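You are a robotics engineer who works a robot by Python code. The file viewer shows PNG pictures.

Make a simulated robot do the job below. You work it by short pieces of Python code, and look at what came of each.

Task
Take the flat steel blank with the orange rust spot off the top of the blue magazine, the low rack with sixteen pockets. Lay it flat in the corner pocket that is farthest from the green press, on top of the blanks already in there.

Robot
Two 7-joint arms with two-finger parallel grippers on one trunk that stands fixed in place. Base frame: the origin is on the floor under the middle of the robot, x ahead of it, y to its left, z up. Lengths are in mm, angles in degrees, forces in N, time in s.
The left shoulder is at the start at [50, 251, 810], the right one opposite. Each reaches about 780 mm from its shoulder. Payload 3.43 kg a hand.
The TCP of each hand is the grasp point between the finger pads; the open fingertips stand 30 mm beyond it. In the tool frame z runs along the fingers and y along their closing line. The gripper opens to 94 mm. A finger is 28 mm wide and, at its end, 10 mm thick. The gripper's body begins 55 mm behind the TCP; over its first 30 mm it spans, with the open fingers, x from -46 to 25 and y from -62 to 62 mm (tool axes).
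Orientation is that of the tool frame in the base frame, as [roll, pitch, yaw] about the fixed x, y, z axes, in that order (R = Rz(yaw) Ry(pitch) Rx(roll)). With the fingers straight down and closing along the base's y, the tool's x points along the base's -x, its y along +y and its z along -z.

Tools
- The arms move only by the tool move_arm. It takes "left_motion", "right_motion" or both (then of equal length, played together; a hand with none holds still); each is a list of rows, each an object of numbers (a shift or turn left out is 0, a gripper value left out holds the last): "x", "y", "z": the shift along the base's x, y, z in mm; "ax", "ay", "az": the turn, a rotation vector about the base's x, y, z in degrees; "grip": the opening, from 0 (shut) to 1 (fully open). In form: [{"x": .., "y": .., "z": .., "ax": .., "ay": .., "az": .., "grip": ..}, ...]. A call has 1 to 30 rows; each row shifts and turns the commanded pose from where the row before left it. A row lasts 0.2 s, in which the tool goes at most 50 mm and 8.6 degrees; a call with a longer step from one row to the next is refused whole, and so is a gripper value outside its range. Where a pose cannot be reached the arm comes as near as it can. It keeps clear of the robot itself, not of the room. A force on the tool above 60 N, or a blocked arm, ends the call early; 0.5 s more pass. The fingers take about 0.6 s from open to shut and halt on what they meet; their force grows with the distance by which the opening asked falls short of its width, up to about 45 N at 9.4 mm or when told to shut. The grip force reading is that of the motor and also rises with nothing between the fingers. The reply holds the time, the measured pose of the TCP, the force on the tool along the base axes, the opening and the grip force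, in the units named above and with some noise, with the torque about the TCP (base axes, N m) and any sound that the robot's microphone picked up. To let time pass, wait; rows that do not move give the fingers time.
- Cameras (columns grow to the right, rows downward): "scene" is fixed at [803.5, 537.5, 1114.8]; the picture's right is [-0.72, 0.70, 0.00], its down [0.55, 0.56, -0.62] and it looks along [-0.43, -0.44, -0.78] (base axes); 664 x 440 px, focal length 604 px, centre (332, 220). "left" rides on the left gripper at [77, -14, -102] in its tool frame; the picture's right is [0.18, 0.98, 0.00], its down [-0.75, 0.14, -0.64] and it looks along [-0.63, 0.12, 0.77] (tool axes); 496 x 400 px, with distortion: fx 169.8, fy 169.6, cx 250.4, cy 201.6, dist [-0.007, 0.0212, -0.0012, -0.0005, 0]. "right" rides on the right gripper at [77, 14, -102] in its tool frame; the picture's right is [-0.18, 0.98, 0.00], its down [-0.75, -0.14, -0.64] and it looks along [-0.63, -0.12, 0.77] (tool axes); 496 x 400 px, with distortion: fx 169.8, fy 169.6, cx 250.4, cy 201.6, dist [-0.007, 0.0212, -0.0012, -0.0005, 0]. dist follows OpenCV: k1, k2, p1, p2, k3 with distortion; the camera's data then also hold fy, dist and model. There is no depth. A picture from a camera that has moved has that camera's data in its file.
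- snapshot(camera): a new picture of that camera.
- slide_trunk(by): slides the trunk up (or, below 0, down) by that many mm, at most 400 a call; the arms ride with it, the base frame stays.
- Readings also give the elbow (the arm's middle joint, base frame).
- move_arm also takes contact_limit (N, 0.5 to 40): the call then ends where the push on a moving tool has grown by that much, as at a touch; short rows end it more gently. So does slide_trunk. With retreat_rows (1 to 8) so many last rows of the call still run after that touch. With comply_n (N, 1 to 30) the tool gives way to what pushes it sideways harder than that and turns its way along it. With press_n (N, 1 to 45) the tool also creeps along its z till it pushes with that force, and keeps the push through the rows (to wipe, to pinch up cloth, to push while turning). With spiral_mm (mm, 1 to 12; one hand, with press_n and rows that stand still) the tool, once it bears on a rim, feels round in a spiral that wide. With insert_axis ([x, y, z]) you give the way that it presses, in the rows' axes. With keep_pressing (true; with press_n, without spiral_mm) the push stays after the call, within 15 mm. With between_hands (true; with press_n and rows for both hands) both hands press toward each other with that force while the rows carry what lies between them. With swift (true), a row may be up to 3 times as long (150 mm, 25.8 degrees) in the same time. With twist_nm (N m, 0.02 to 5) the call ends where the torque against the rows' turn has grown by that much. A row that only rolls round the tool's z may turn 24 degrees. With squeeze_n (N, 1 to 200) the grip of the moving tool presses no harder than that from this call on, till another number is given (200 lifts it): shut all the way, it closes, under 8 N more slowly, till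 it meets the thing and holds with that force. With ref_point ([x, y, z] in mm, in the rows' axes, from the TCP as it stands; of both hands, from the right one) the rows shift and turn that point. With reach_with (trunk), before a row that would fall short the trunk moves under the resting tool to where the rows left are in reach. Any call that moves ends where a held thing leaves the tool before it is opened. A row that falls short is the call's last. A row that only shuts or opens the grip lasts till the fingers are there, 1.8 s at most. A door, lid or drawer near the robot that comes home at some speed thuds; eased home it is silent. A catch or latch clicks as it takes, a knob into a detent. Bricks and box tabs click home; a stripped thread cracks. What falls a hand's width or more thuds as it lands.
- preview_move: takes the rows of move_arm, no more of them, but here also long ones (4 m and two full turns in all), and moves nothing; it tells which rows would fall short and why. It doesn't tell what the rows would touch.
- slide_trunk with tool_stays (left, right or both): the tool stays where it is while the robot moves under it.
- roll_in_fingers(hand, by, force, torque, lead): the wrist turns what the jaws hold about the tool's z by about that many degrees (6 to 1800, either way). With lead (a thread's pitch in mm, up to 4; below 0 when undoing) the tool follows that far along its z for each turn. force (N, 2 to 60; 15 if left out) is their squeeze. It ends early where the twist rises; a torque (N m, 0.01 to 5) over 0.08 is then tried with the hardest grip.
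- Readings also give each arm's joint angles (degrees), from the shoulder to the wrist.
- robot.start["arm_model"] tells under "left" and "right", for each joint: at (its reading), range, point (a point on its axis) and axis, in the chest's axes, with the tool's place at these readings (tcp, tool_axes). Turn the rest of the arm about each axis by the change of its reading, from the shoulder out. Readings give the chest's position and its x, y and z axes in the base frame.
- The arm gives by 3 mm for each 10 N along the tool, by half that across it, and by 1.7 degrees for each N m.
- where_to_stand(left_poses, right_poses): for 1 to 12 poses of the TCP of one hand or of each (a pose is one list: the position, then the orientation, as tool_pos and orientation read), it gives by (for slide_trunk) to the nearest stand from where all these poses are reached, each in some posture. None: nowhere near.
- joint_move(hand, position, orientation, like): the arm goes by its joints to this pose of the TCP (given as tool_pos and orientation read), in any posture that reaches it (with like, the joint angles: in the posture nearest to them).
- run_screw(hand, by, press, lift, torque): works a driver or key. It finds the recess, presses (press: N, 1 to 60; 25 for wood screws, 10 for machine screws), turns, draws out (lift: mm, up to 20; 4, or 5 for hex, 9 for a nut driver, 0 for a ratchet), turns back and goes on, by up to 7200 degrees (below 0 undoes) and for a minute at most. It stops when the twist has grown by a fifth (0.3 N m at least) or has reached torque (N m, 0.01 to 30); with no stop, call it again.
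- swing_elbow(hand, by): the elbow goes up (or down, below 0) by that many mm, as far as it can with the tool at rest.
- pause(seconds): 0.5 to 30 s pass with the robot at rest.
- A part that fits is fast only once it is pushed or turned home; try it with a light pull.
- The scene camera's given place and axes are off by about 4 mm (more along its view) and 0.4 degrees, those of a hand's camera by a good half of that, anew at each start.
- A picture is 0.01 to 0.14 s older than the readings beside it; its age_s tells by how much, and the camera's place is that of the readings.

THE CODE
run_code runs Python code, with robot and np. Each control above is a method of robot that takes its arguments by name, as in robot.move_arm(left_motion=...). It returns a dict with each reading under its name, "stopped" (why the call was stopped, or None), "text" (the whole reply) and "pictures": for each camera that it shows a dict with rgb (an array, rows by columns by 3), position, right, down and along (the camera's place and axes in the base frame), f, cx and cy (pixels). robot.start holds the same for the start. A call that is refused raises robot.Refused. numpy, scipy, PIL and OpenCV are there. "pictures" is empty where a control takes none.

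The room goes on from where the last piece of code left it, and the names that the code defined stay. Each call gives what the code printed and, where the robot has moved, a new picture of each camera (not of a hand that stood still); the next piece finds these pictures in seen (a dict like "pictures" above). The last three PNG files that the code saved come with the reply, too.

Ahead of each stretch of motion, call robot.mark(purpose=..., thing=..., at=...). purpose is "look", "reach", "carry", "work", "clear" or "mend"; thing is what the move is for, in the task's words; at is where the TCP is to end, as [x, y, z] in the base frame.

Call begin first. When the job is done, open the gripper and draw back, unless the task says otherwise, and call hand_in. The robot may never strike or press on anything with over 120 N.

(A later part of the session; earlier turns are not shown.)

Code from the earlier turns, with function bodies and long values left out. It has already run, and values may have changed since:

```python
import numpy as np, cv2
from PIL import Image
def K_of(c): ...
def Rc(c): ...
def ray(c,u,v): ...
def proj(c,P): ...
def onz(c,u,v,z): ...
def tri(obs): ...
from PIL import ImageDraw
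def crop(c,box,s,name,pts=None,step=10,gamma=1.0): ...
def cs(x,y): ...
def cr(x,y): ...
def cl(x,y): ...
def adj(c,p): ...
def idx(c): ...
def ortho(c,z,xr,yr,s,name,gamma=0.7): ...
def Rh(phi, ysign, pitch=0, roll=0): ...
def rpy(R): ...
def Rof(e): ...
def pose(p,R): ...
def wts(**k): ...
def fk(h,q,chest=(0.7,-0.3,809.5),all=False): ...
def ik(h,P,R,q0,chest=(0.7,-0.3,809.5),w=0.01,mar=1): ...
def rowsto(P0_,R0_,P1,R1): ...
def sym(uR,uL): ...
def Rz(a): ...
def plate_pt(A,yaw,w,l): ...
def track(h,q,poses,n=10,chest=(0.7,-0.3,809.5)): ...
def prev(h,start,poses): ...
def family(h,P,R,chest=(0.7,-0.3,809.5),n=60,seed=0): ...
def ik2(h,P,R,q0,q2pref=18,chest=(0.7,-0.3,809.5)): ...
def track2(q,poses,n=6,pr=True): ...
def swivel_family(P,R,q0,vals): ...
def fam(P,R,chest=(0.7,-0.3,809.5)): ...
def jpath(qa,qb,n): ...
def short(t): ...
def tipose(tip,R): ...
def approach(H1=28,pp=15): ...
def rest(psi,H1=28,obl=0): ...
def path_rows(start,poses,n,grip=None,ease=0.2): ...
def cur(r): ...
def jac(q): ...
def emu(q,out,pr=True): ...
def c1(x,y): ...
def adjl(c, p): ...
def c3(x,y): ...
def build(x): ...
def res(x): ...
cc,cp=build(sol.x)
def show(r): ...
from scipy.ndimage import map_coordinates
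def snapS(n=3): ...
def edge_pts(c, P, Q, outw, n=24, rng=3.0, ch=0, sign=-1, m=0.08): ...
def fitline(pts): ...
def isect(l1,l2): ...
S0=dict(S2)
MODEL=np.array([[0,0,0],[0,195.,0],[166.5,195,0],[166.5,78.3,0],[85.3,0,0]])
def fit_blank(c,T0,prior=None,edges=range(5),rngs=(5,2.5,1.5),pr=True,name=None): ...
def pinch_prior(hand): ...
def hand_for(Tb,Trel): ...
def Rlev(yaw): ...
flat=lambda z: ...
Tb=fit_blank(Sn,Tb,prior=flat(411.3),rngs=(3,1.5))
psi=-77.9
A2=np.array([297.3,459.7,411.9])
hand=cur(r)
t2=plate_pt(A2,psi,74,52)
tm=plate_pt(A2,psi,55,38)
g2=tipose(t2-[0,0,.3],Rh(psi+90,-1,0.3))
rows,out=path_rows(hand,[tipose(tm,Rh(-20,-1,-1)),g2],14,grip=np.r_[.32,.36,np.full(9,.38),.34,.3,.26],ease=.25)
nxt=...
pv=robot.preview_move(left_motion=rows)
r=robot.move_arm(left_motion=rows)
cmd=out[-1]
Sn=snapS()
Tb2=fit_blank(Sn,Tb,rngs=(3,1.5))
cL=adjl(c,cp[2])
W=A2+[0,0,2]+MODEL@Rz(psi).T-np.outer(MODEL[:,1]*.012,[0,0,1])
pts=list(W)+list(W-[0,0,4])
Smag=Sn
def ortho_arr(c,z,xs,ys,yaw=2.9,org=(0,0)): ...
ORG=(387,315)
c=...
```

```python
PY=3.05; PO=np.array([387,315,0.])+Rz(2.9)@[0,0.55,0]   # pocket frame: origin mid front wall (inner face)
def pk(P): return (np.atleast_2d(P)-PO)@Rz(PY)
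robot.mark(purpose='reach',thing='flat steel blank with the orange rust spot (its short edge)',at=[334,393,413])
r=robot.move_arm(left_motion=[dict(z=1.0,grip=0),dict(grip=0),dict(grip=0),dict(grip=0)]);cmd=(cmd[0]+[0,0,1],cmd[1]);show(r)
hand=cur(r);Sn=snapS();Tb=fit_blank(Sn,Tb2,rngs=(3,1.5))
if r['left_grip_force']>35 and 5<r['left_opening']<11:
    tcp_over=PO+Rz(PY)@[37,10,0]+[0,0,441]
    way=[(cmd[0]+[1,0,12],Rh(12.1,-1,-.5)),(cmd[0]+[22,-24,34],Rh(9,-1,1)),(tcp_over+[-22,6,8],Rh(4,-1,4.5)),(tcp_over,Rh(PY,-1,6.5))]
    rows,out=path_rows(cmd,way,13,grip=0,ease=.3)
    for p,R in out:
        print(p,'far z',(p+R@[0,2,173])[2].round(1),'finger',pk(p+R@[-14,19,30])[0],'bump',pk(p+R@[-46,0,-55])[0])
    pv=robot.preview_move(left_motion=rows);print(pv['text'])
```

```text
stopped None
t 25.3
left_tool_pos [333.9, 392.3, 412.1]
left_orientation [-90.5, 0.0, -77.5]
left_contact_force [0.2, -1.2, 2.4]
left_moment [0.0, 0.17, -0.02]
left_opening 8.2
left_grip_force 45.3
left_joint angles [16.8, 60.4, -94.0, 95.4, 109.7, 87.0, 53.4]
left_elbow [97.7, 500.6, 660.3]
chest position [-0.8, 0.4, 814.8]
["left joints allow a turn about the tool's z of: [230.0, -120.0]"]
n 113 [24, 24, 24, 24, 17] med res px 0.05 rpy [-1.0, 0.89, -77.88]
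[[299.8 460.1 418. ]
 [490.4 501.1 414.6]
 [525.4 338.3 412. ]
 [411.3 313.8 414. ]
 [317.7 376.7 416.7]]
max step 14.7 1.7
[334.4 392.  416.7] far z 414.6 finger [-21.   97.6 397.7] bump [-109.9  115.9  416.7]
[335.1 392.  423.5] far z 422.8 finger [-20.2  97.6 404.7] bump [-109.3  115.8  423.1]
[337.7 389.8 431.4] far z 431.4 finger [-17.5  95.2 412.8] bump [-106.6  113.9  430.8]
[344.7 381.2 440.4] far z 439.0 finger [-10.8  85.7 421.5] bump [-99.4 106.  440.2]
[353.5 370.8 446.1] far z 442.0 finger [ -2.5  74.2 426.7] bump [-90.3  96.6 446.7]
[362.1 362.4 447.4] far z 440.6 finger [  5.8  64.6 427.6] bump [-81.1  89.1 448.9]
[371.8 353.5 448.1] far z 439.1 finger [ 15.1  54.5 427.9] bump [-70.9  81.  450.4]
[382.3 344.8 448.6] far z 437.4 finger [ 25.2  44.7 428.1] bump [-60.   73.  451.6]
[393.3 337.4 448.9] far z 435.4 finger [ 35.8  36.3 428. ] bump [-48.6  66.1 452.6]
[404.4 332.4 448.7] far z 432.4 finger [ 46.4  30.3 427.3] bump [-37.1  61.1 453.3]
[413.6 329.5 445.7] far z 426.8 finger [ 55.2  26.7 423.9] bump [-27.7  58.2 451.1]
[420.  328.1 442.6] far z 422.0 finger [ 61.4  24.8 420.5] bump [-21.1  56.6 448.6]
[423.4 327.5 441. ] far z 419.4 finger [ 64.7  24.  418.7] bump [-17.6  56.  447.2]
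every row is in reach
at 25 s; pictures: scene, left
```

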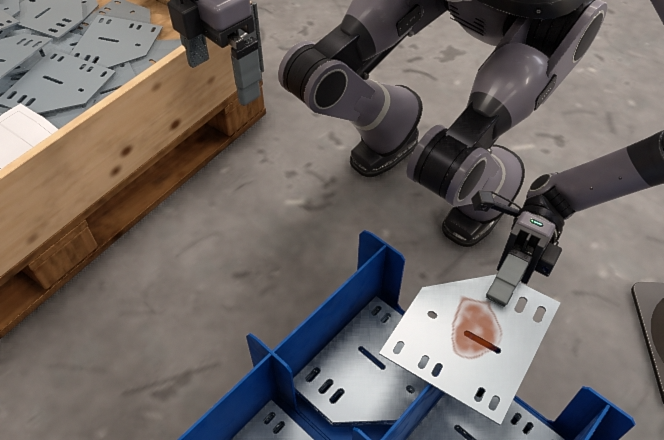

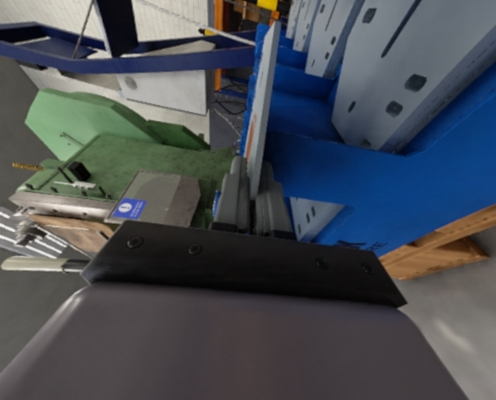

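```python
Trel=(hand[1].T@(Tb[0]-[1.7,.5,3.2]-hand[0]),hand[1].T@Tb[1])
robot.mark(purpose='carry',thing='flat steel blank with the orange rust spot',at=[423,327,313])
r=robot.move_arm(left_motion=rows);cmd=out[-1];show(r);print(cmd[0],rpy(cmd[1]))
hand=cur(r);Sn=snapS(4)
Tb=fit_blank(Sn,(hand[0]+hand[1]@Trel[0],hand[1]@Trel[1]),rngs=(6,3,1.5),name='a.png');print(pk(Tb[0]+MODEL@Tb[1].T))
print('from hand',pk(hand[0]+hand[1]@Trel[0]+MODEL@(hand[1]@Trel[1]).T))
```

```text
stopped None
t 29.0
left_tool_pos [422.3, 327.7, 440.2]
left_orientation [-96.6, -0.2, -86.9]
left_contact_force [-0.6, -0.5, -8.3]
left_moment [-0.02, 0.75, 0.03]
left_opening 8.2
left_grip_force 44.5
left_joint angles [28.3, 58.9, -91.0, 100.9, 116.9, 68.0, 42.4]
left_elbow [129.7, 498.8, 664.3]
chest position [0.1, 0.8, 814.6]
["left joints allow a turn about the tool's z of: [220.0, -130.0]"]
[423.4 327.5 441. ] [-96.5   0.  -87. ]
n 113 [24, 24, 24, 23, 18] med res px 0.07 rpy [-7.2, 0.37, -87.12]
[[401.3 401.3 447.5]
 [594.5 411.2 423.1]
 [602.9 244.9 422. ]
 [487.3 239.  436.6]
 [405.6 316.1 447. ]]
[[ 18.9  84.9 447.5]
 [212.4  84.5 423.1]
 [211.9 -82.  422. ]
 [ 96.1 -81.8 436.6]
 [ 18.7  -0.4 447. ]]
from hand [[ 15.9  83.7 444.8]
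 [209.4  82.5 420.7]
 [208.2 -83.9 418.8]
 [ 92.4 -83.3 433.2]
 [ 15.3  -1.6 443.8]]
at 29 s; pictures: scene, left, a.png
```

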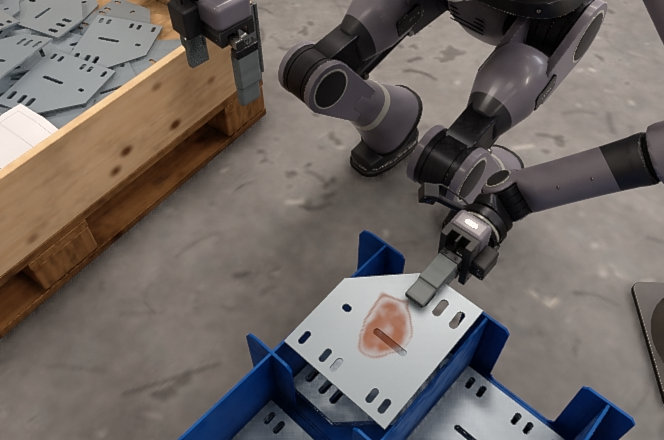

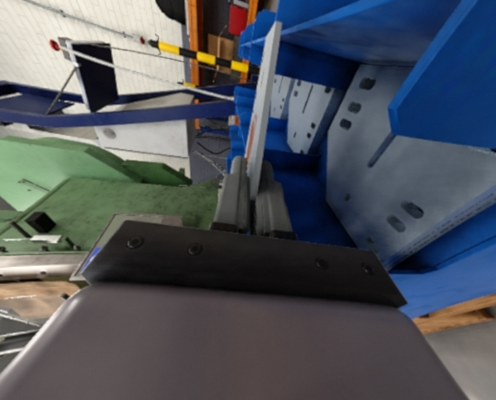

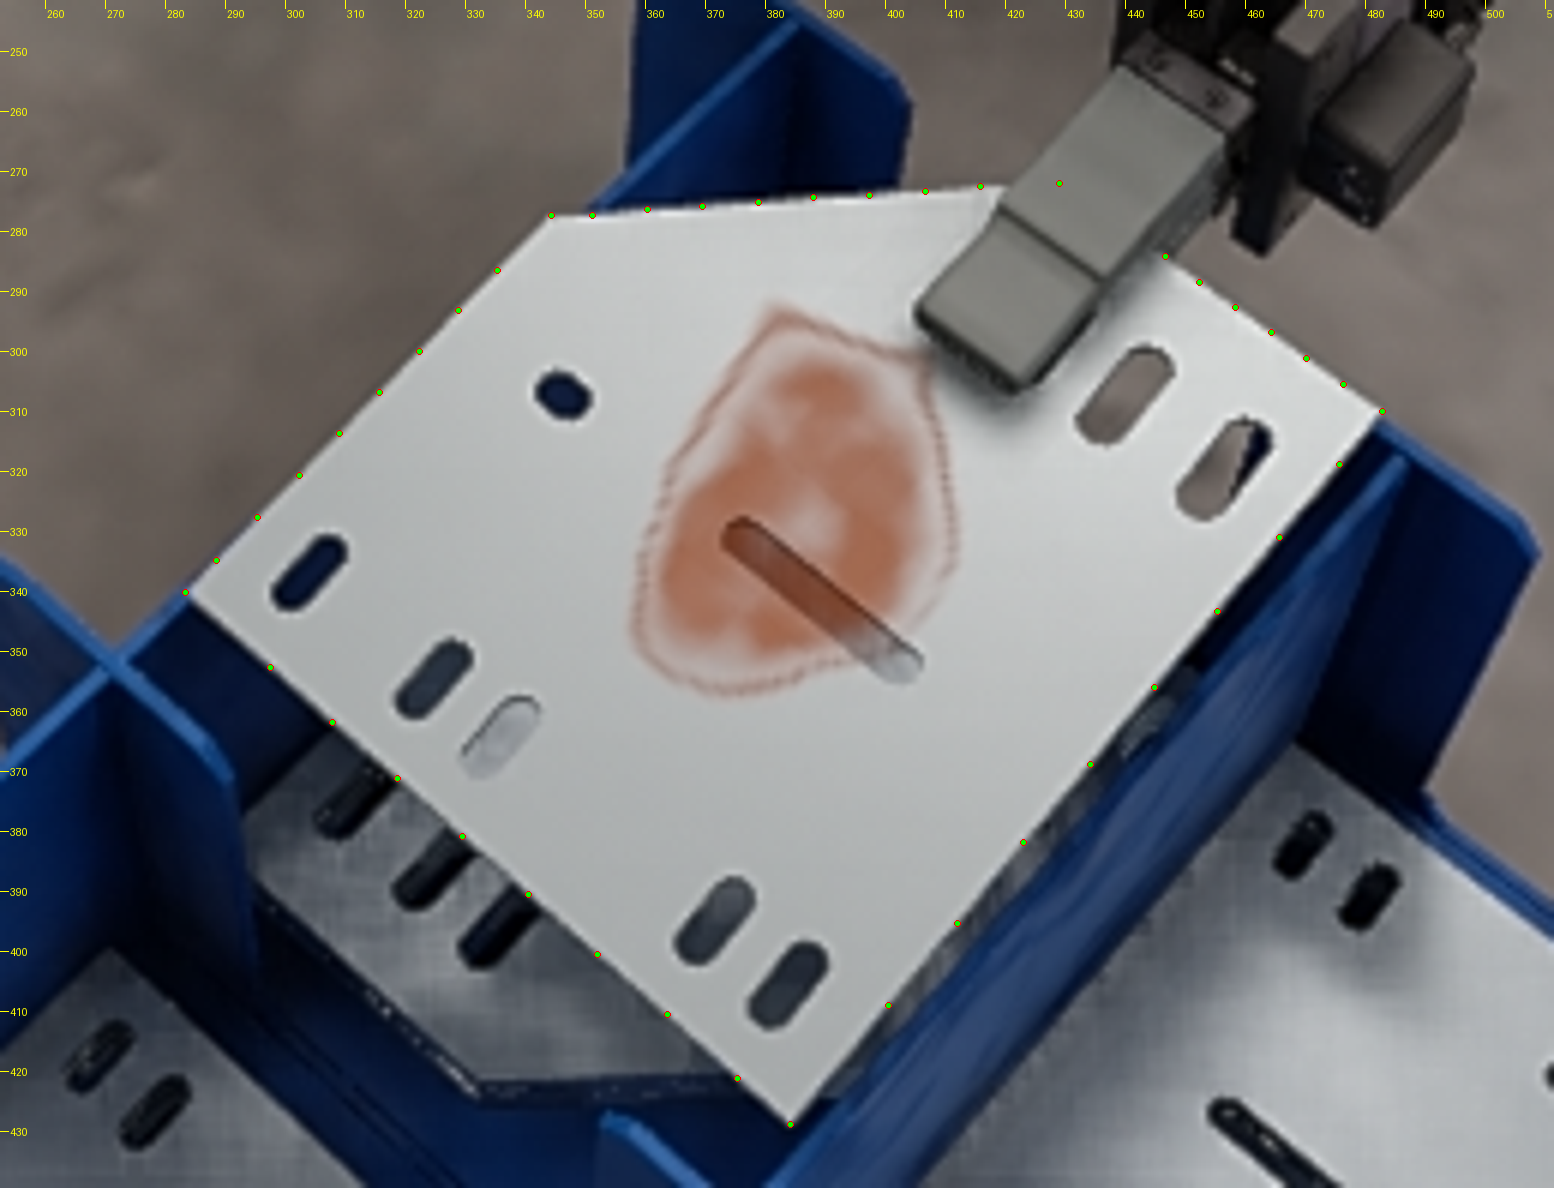

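```python
rows=[dict(x=-.6,y=-.6,z=-3,az=.05),dict(x=-.6,y=-.4,z=-4,az=.05)]+[dict(z=-5)]*11
r=robot.move_arm(left_motion=rows,contact_limit=4);show(r)
hand=cur(r);Sn=snapS(4)
Tb=fit_blank(Sn,(hand[0]+hand[1]@Trel[0]+[2,1,2.5],hand[1]@Trel[1]),edges=[1,2,3,4],rngs=(3,2,1.5),name='a.png');print(pk(Tb[0]+MODEL@Tb[1].T))
print('from hand',pk(hand[0]+hand[1]@Trel[0]+MODEL@(hand[1]@Trel[1]).T))
```

```text
stopped None
t 32.0
left_tool_pos [419.7, 327.8, 378.6]
left_orientation [-96.5, -0.2, -86.9]
left_contact_force [-0.4, 0.0, -8.7]
left_moment [0.03, 0.76, -0.01]
left_opening 8.2
left_grip_force 44.8
left_joint angles [25.9, 50.3, -93.2, 85.6, 112.5, 69.0, 50.7]
left_elbow [137.6, 468.3, 628.1]
chest position [0.1, 0.9, 814.2]
["left joints allow a turn about the tool's z of: [230.0, -120.0]"]
n 88 [0, 23, 24, 23, 18] med res px 0.06 rpy [-7.46, 1.5, -87.4]
[[399.1 400.1 387.1]
 [592.2 409.5 361.7]
 [599.8 243.2 357.4]
 [484.2 237.6 372.5]
 [403.  314.9 384.8]]
[[ 16.6  83.7 387.1]
 [210.   82.9 361.7]
 [208.7 -83.5 357.4]
 [ 93.  -83.  372.5]
 [ 16.   -1.5 384.8]]
from hand [[ 13.3  83.9 383.2]
 [206.8  82.8 359.4]
 [205.6 -83.7 357.5]
 [ 89.8 -83.  371.7]
 [ 12.7  -1.4 382.2]]
at 32 s; pictures: scene, left, a.png
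```

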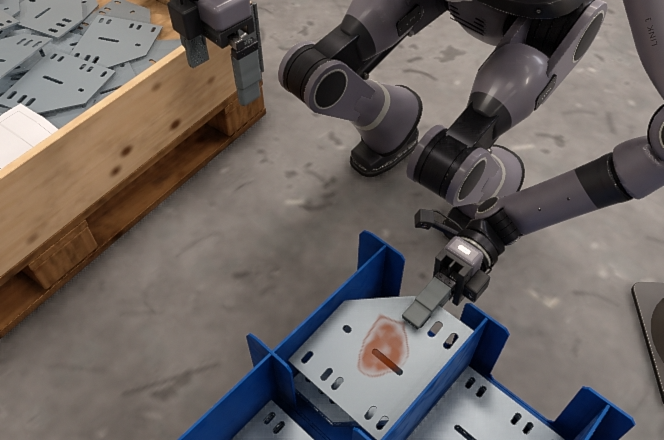

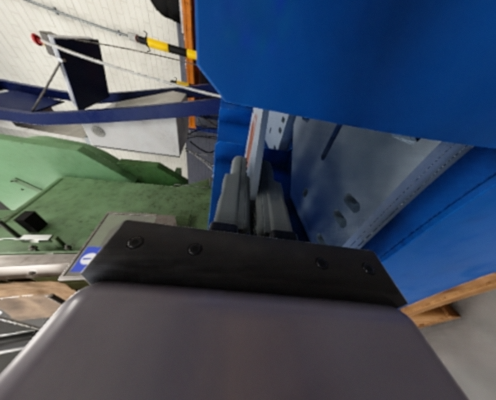

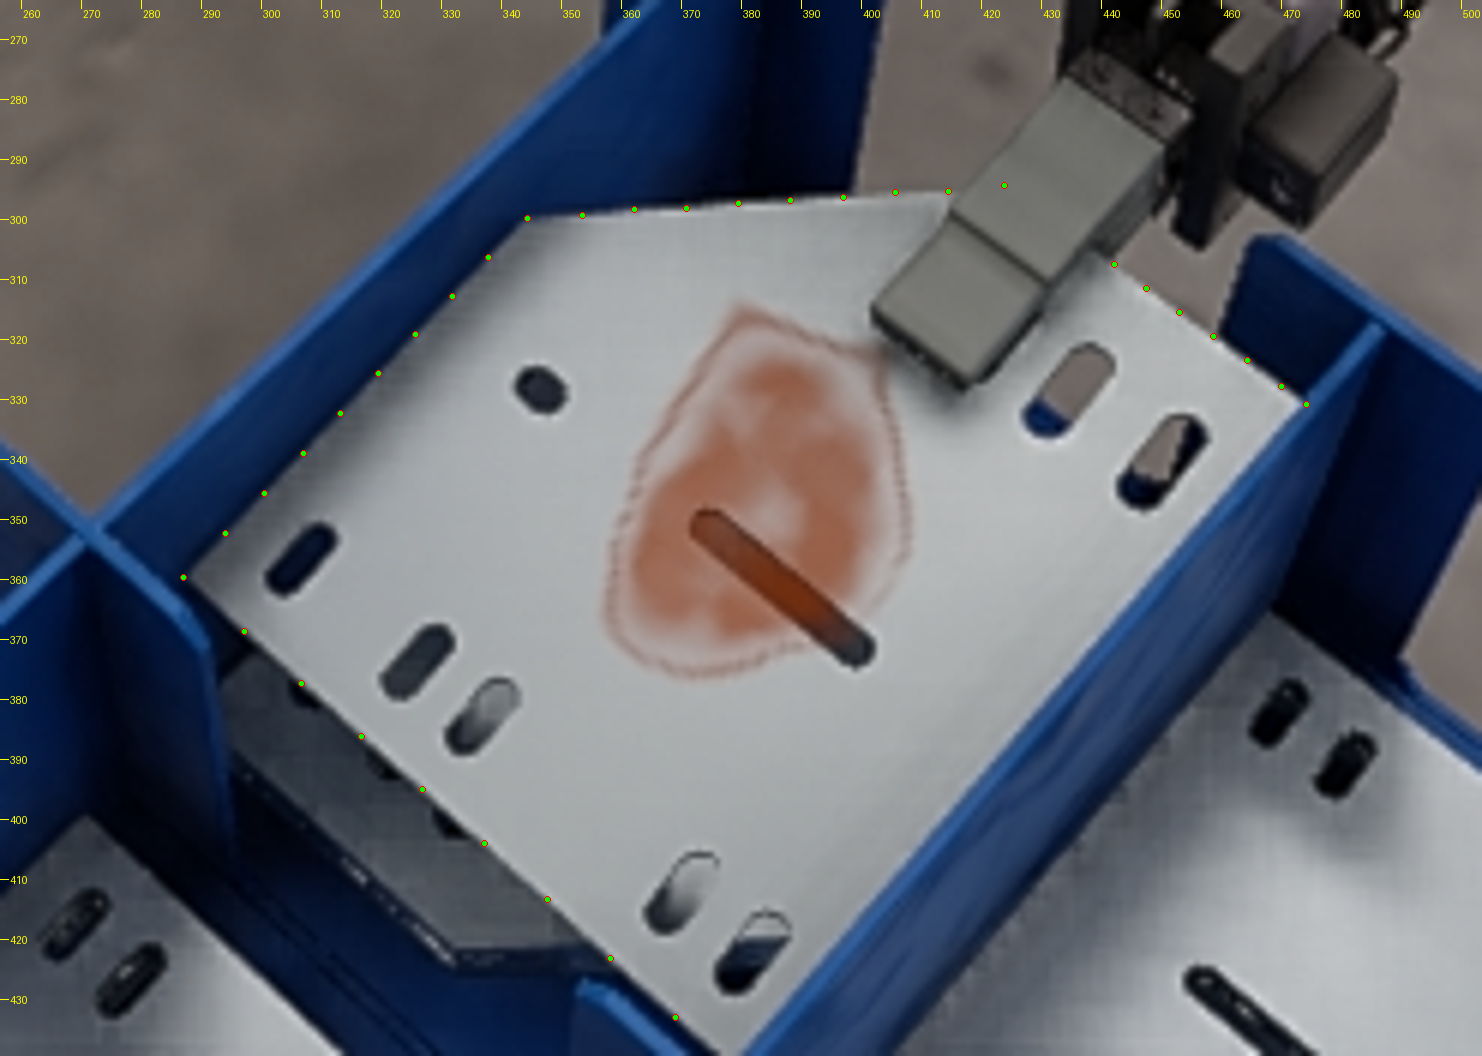

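```python
rows=[dict(x=.5,z=-5)]*2+[dict(z=-5)]*9+[dict(z=-3),dict(z=-2)]+[dict(z=-1.5)]*8
r=robot.move_arm(left_motion=rows,contact_limit=2.5);show(r)
hand=cur(r);Sn=snapS(4)
Tb=fit_blank(Sn,(hand[0]+hand[1]@Trel[0]+[2,1,2.5],hand[1]@Trel[1]),edges=[1,2,3,4],rngs=(3,2,1.5),name='a.png');print(pk(Tb[0]+MODEL@Tb[1].T))
print('from hand',pk(hand[0]+hand[1]@Trel[0]+MODEL@(hand[1]@Trel[1]).T))
c=robot.snapshot(camera='left')['pictures']['left'];crop(c,(190,90,340,250),9,'b.png',gamma=.6)
```

```text
stopped stopped in row 20 (left hand): the force on the tool changed by as much as was asked; the commanded pose now lies on the row's line, as far along as the tool got
t 36.5
left_tool_pos [421.8, 326.9, 311.4]
left_orientation [-95.8, -0.1, -86.9]
left_contact_force [0.1, 1.1, -6.3]
left_moment [0.02, 0.33, 0.0]
left_opening 8.2
left_grip_force 45.3
left_joint angles [23.5, 38.2, -95.2, 63.3, 108.0, 69.6, 62.4]
left_elbow [143.8, 420.0, 586.1]
chest position [-1.0, -0.5, 812.3]
["left joints allow a turn about the tool's z of: [240.0, -110.0]", "stopped in row 20 (left hand): the force on the tool changed by as much as was asked; the commanded pose now lies on the row's line, as far along as the tool got"]
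n 79 [0, 17, 24, 21, 17] med res px 0.09 rpy [-6.85, 2.22, -87.78]
[[399.8 398.6 319.1]
 [593.2 407.  295.8]
 [599.7 240.8 289.4]
 [483.9 235.7 303.3]
 [403.1 313.4 315.8]]
[[ 17.2  82.3 319.1]
 [210.8  80.4 295.8]
 [208.4 -86.  289.4]
 [ 92.6 -84.9 303.3]
 [ 16.   -3.  315.8]]
from hand [[ 15.3  82.9 315.8]
 [209.1  81.8 294.4]
 [207.9 -84.7 292.2]
 [ 91.9 -84.  305.1]
 [ 14.7  -2.4 314.7]]
at 36 s; pictures: scene, left, a.png, b.png
```

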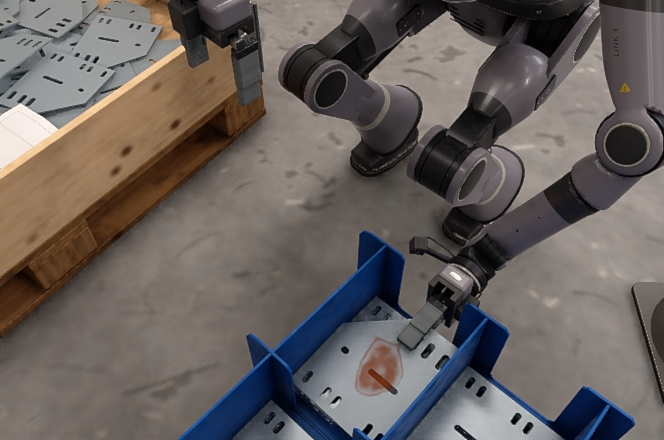

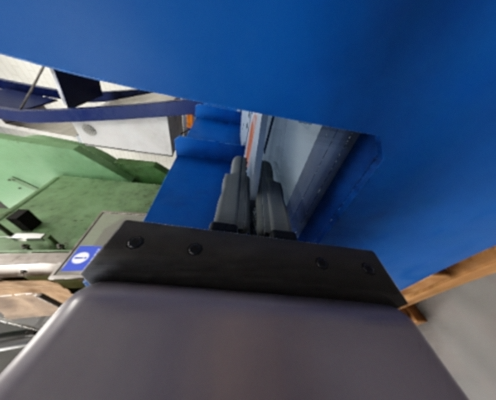

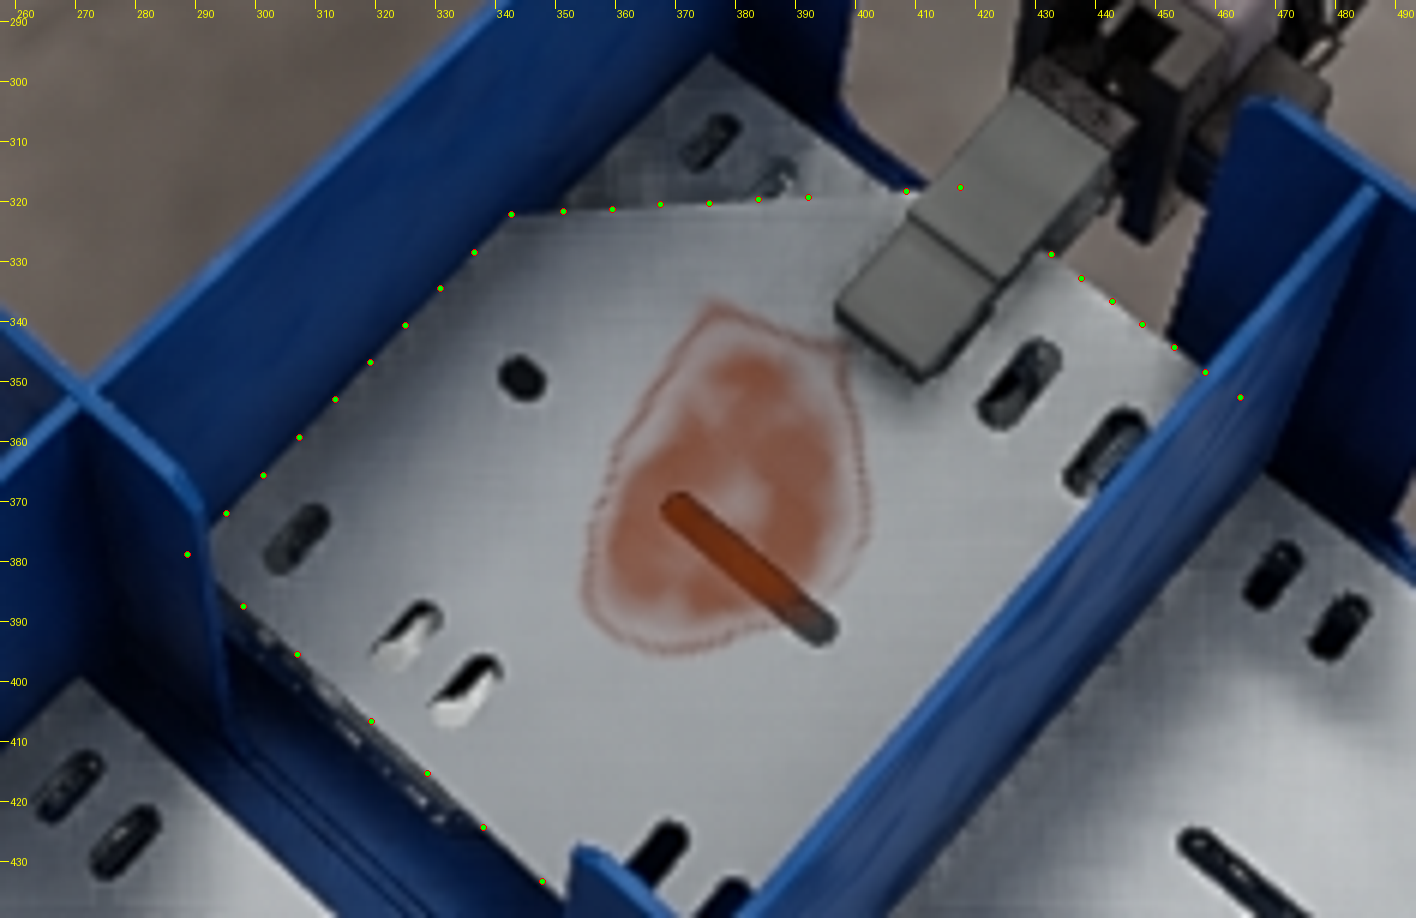

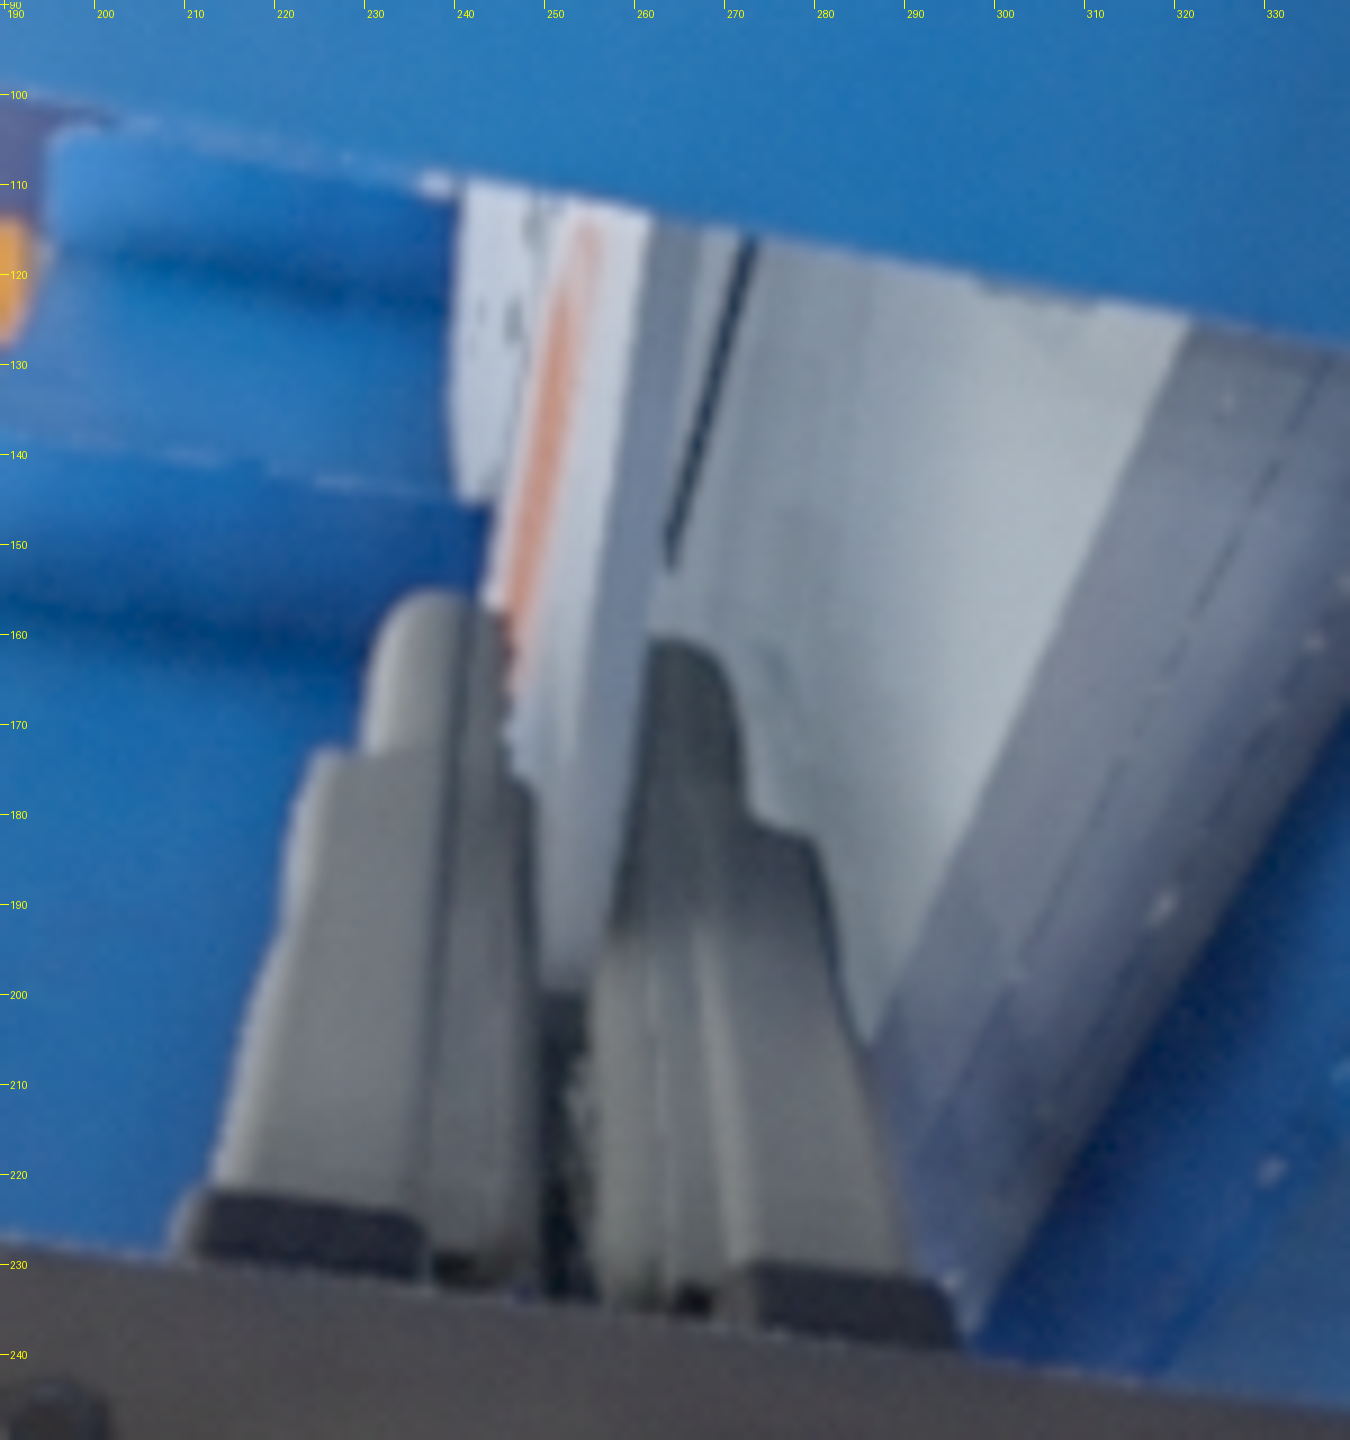

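```python
ex=Rz(PY)[:,0]; hand=cur(r)
def mv(dx,dz,g,**k): return dict(x=float(ex[0]*dx),y=float(ex[1]*dx),z=dz,grip=g,**k)
rows=[mv(0,1.5,.155),mv(0,1.5,.155),mv(0,0,.155),mv(0,0,.155),mv(-4,0,.155),mv(-8,0,.155),mv(-9,0,.155),mv(-9,0,.155),mv(-8,-1,.155),mv(-7,-1.5,.155),mv(-4,0,.155)]
more=[mv(-6,-2,.16),mv(-4,-6,.16),mv(-2,-6,.16),mv(-8,0,.2),mv(-10,2,.25,az=-3),mv(-8,25,.4,az=-3),mv(-3,45,.7),mv(0,45,1),mv(0,30,1)]
print(robot.preview_move(left_motion=rows+more)['text'])
robot.mark(purpose='clear',thing='flat steel blank with the orange rust spot',at=[373,324,312])
r=robot.move_arm(left_motion=rows);show(r)
hand=cur(r);print('tip',pk(hand[0]+30*hand[1][:,2]))
Sn=snapS(4);crop(Sn,(260,270,500,440),7,'a.png',gamma=.7)
c=robot.snapshot(camera='left')['pictures']['left'];crop(c,(190,90,340,250),9,'b.png',gamma=.6)
```

```text
left hand would fall short: row 13, 14, 15, 17, 18, 19, 20 (row 13: the arm would meet the robot's body; short by 7.0 mm and 0.0 degrees; another posture of the arm reaches the last pose; with reach_with the robot looks for a place from which the rows are in reach)
stopped None
t 39.1
left_tool_pos [373.6, 324.4, 311.4]
left_orientation [-96.5, -0.1, -87.0]
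left_contact_force [1.1, 0.9, -3.8]
left_moment [0.08, 0.06, 0.03]
left_opening 14.7
left_grip_force 1.6
left_joint angles [18.5, 41.5, -94.7, 70.1, 106.6, 74.0, 59.6]
left_elbow [123.1, 434.0, 589.3]
chest position [-1.2, -0.6, 812.3]
["left joints allow a turn about the tool's z of: [240.0, -110.0]"]
tip [[ 16.9   9.5 308. ]]
at 39 s; pictures: scene, left, a.png, b.png
```

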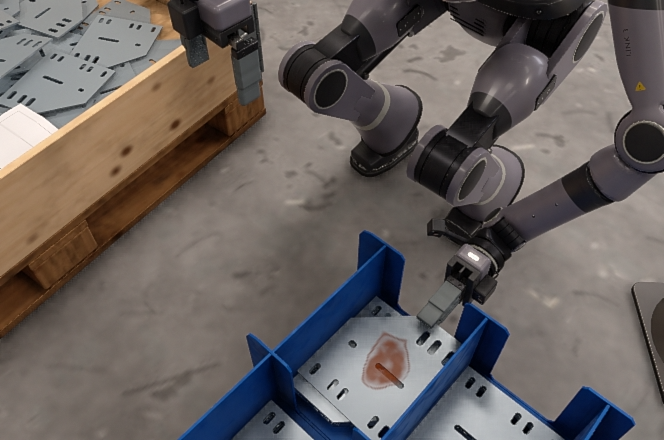

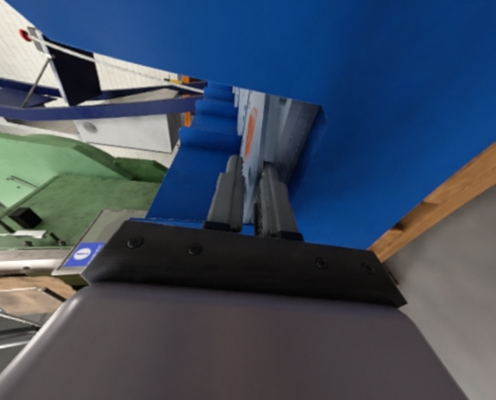

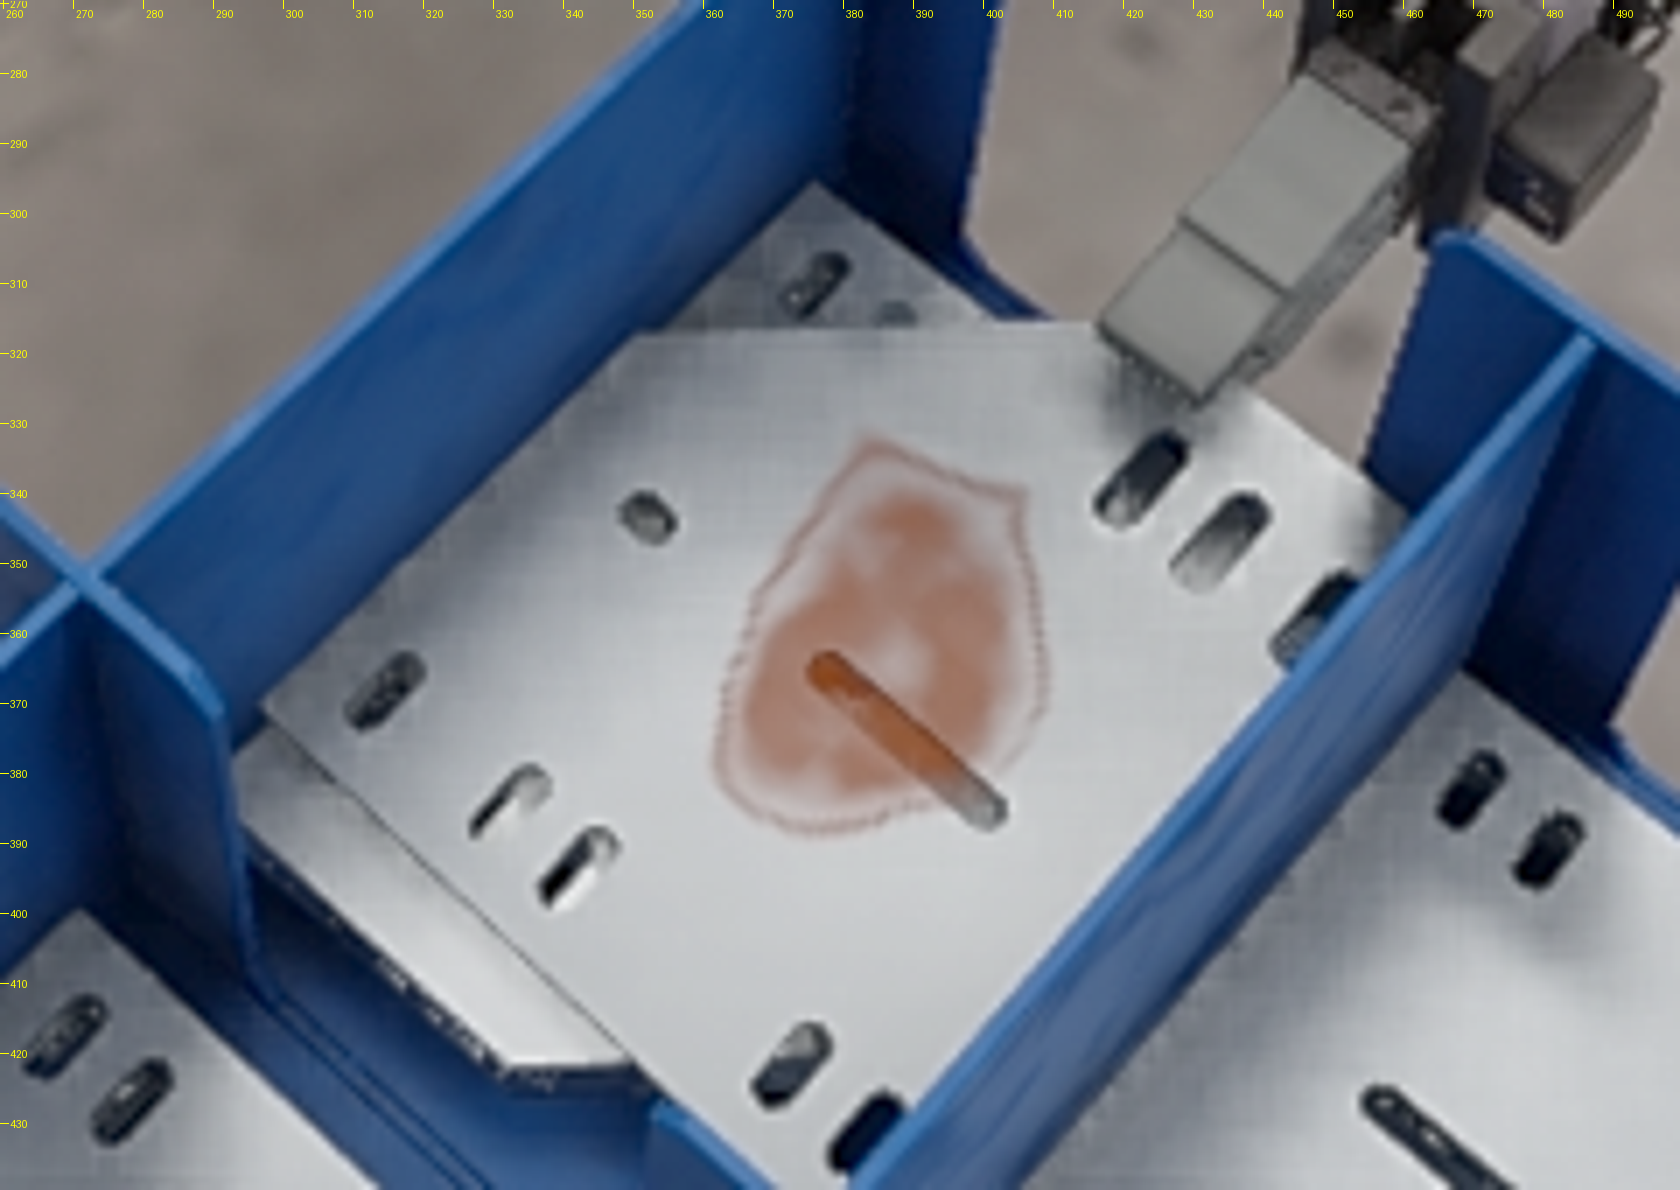

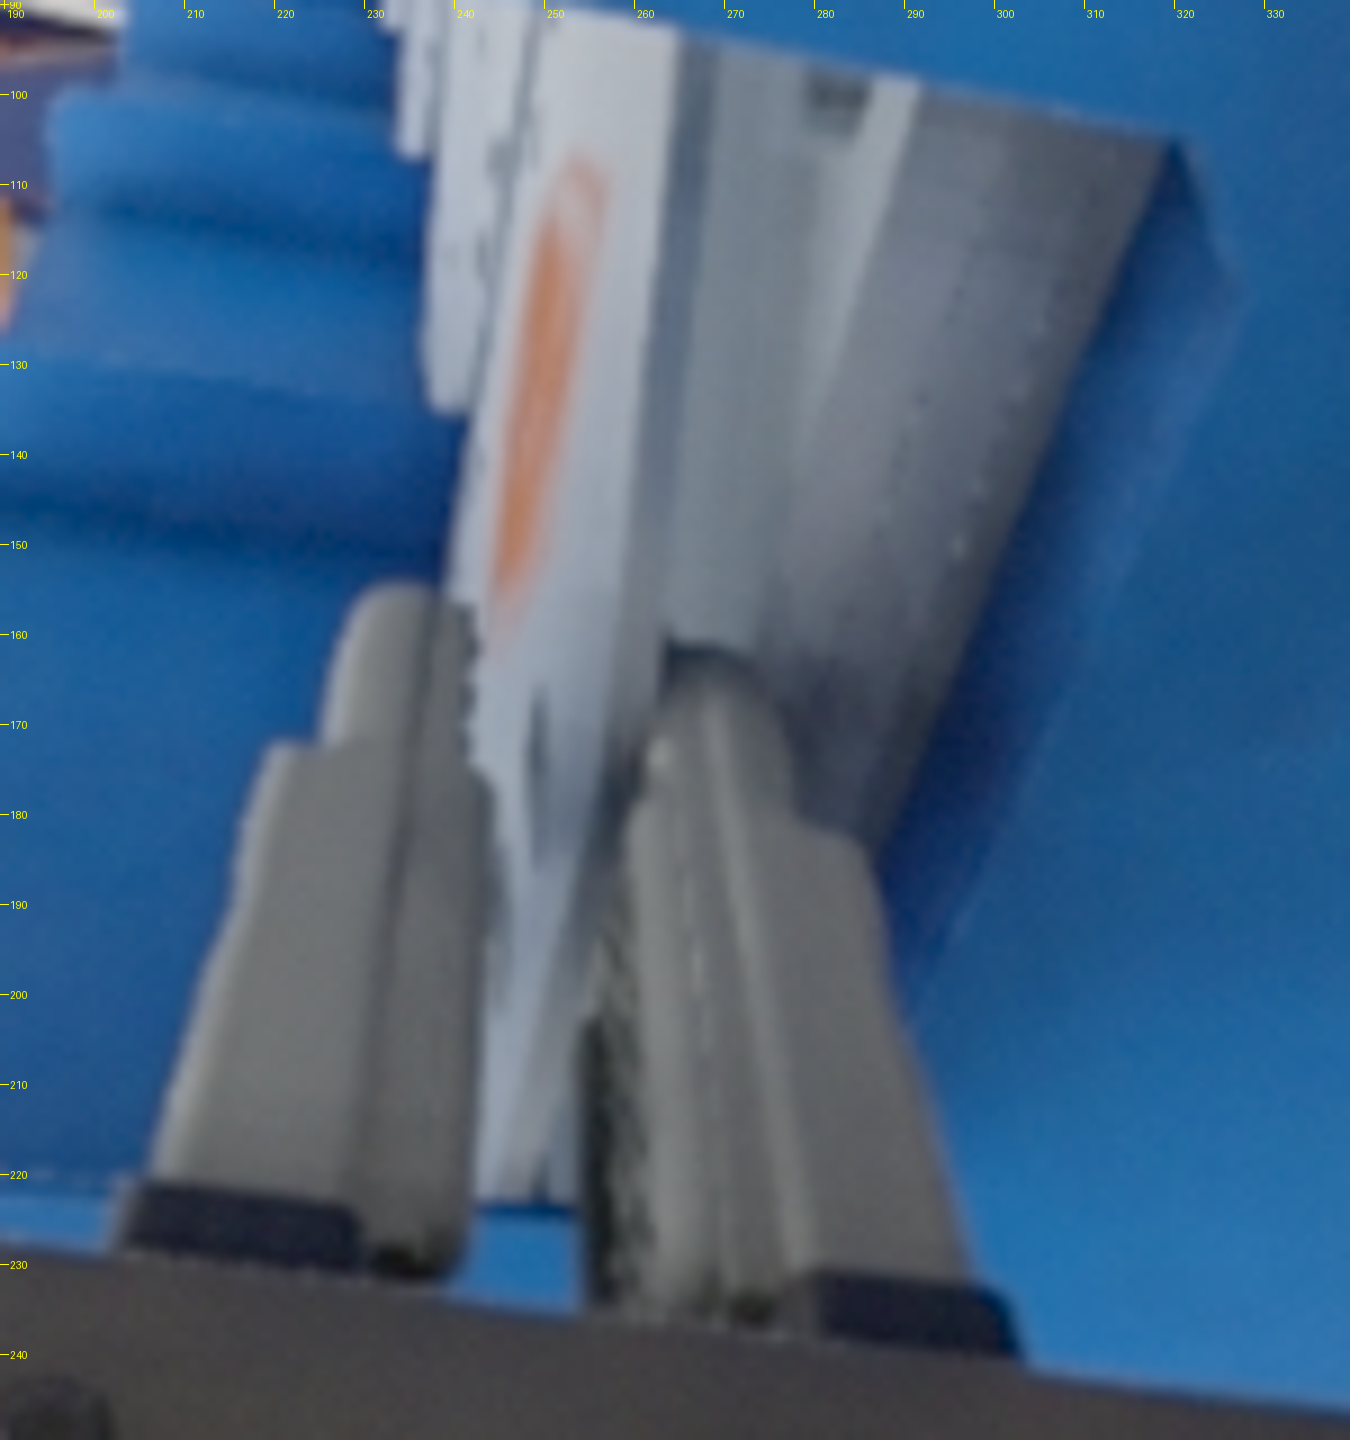

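```python
def ptip(x,y,z,h,pitch=6.5): return tipose(PO+Rz(PY)@[x,y,0]+[0,0,z],Rh(h,-1,pitch))
for hh in (-8,-12,-16):
    poses=[ptip(13,10,307.5,0),ptip(10,10,305,-3),ptip(8.5,10,301,(hh-3)/2),ptip(8,10,297,hh),ptip(7,10,294,hh),ptip(2,11,293.5,hh-1),ptip(-7,12,294,hh-3),ptip(-16,15,300,hh-5,8),ptip(-23,20,325,hh-6,10),ptip(-27,24,365,hh-6,12),ptip(-29,26,410,hh-6,14),ptip(-30,27,450,hh-6,15),ptip(-30,27,470,hh-6,15)]
    print(hh,short(prev('left',hand,poses)['text']))
```

```text
-8 every row is in reach
-12 every row is in reach
-16 every row is in reach
at 39 s; pictures: scene
```

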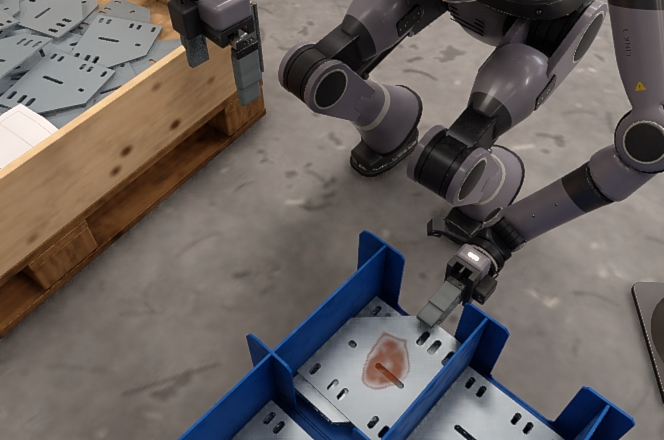

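```python
hh=-8
poses=[ptip(14,10,308,1),ptip(10,10,306.5,-2),ptip(7.5,10,303.5,-5),ptip(6.5,10,300,-7),ptip(6,10,297,hh),ptip(6,10,294.5,hh),ptip(5.5,10,293,hh),ptip(2,11,293,hh-1),ptip(-6,12,293.5,hh-3),ptip(-15,15,297,hh-5,7),ptip(-22,19,314,hh-6,9),ptip(-26,23,345,hh-6,11),ptip(-28,25,383,hh-6,13),ptip(-30,27,421,hh-6,14),ptip(-30,27,452,hh-6,15),ptip(-30,27,470,hh-6,15),ptip(-30,27,475,hh-6,15)]
grips=[.155]*10+[.2,.4,.65,.85,1,1,1]
rows=[];p0=hand
for ps_,g in zip(poses,grips): rows.append(dict({k:float(v) for k,v in rowsto(*p0,*ps_).items()},grip=g));p0=ps_
pv=robot.preview_move(left_motion=rows);print(pv['text'])
if 'every row' in pv['text']:
    robot.mark(purpose='clear',thing='flat steel blank with the orange rust spot',at=poses[-1][0].round().tolist())
    r=robot.move_arm(left_motion=rows);show(r)
    Sn=snapS(4);crop(Sn,(260,260,510,440),7,'a.png',gamma=.7)
    Tf=fit_blank(Sn,(PO+Rz(PY)@[0,83,0]+[0,0,293.2],Rz(PY-90)),edges=[1,2,3,4],rngs=(4,2,1.5));print(pk(Tf[0]+MODEL@Tf[1].T))
    c=robot.snapshot(camera='left')['pictures']['left'];crop(c,(240,60,496,330),6,'b.png',gamma=.7)
```

```text
every row is in reach
stopped None
t 43.4
left_tool_pos [328.2, 347.6, 480.6]
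left_orientation [-104.9, 0.1, -103.8]
left_contact_force [0.2, 0.6, -0.7]
left_moment [-0.04, 0.01, 0.01]
left_opening 94.0
left_grip_force 0.2
left_joint angles [27.9, 83.3, -98.7, 119.4, 100.6, 55.0, 51.3]
left_elbow [70.8, 540.4, 764.0]
chest position [-1.3, -0.7, 812.1]
["left joints allow a turn about the tool's z of: [220.0, -120.0]"]
n 84 [0, 21, 24, 19, 20] med res px 0.12 rpy [-1.21, 2.98, -89.24]
[[383.  399.2 294.7]
 [578.  402.  290.7]
 [580.2 235.7 282. ]
 [463.5 234.1 284.5]
 [384.2 314.  290.3]]
[[  0.5  83.7 294.7]
 [195.3  76.2 290.7]
 [188.7 -90.  282. ]
 [ 72.1 -85.4 284.5]
 [ -2.9  -1.4 290.3]]
at 43 s; pictures: scene, left, a.png, b.png
```

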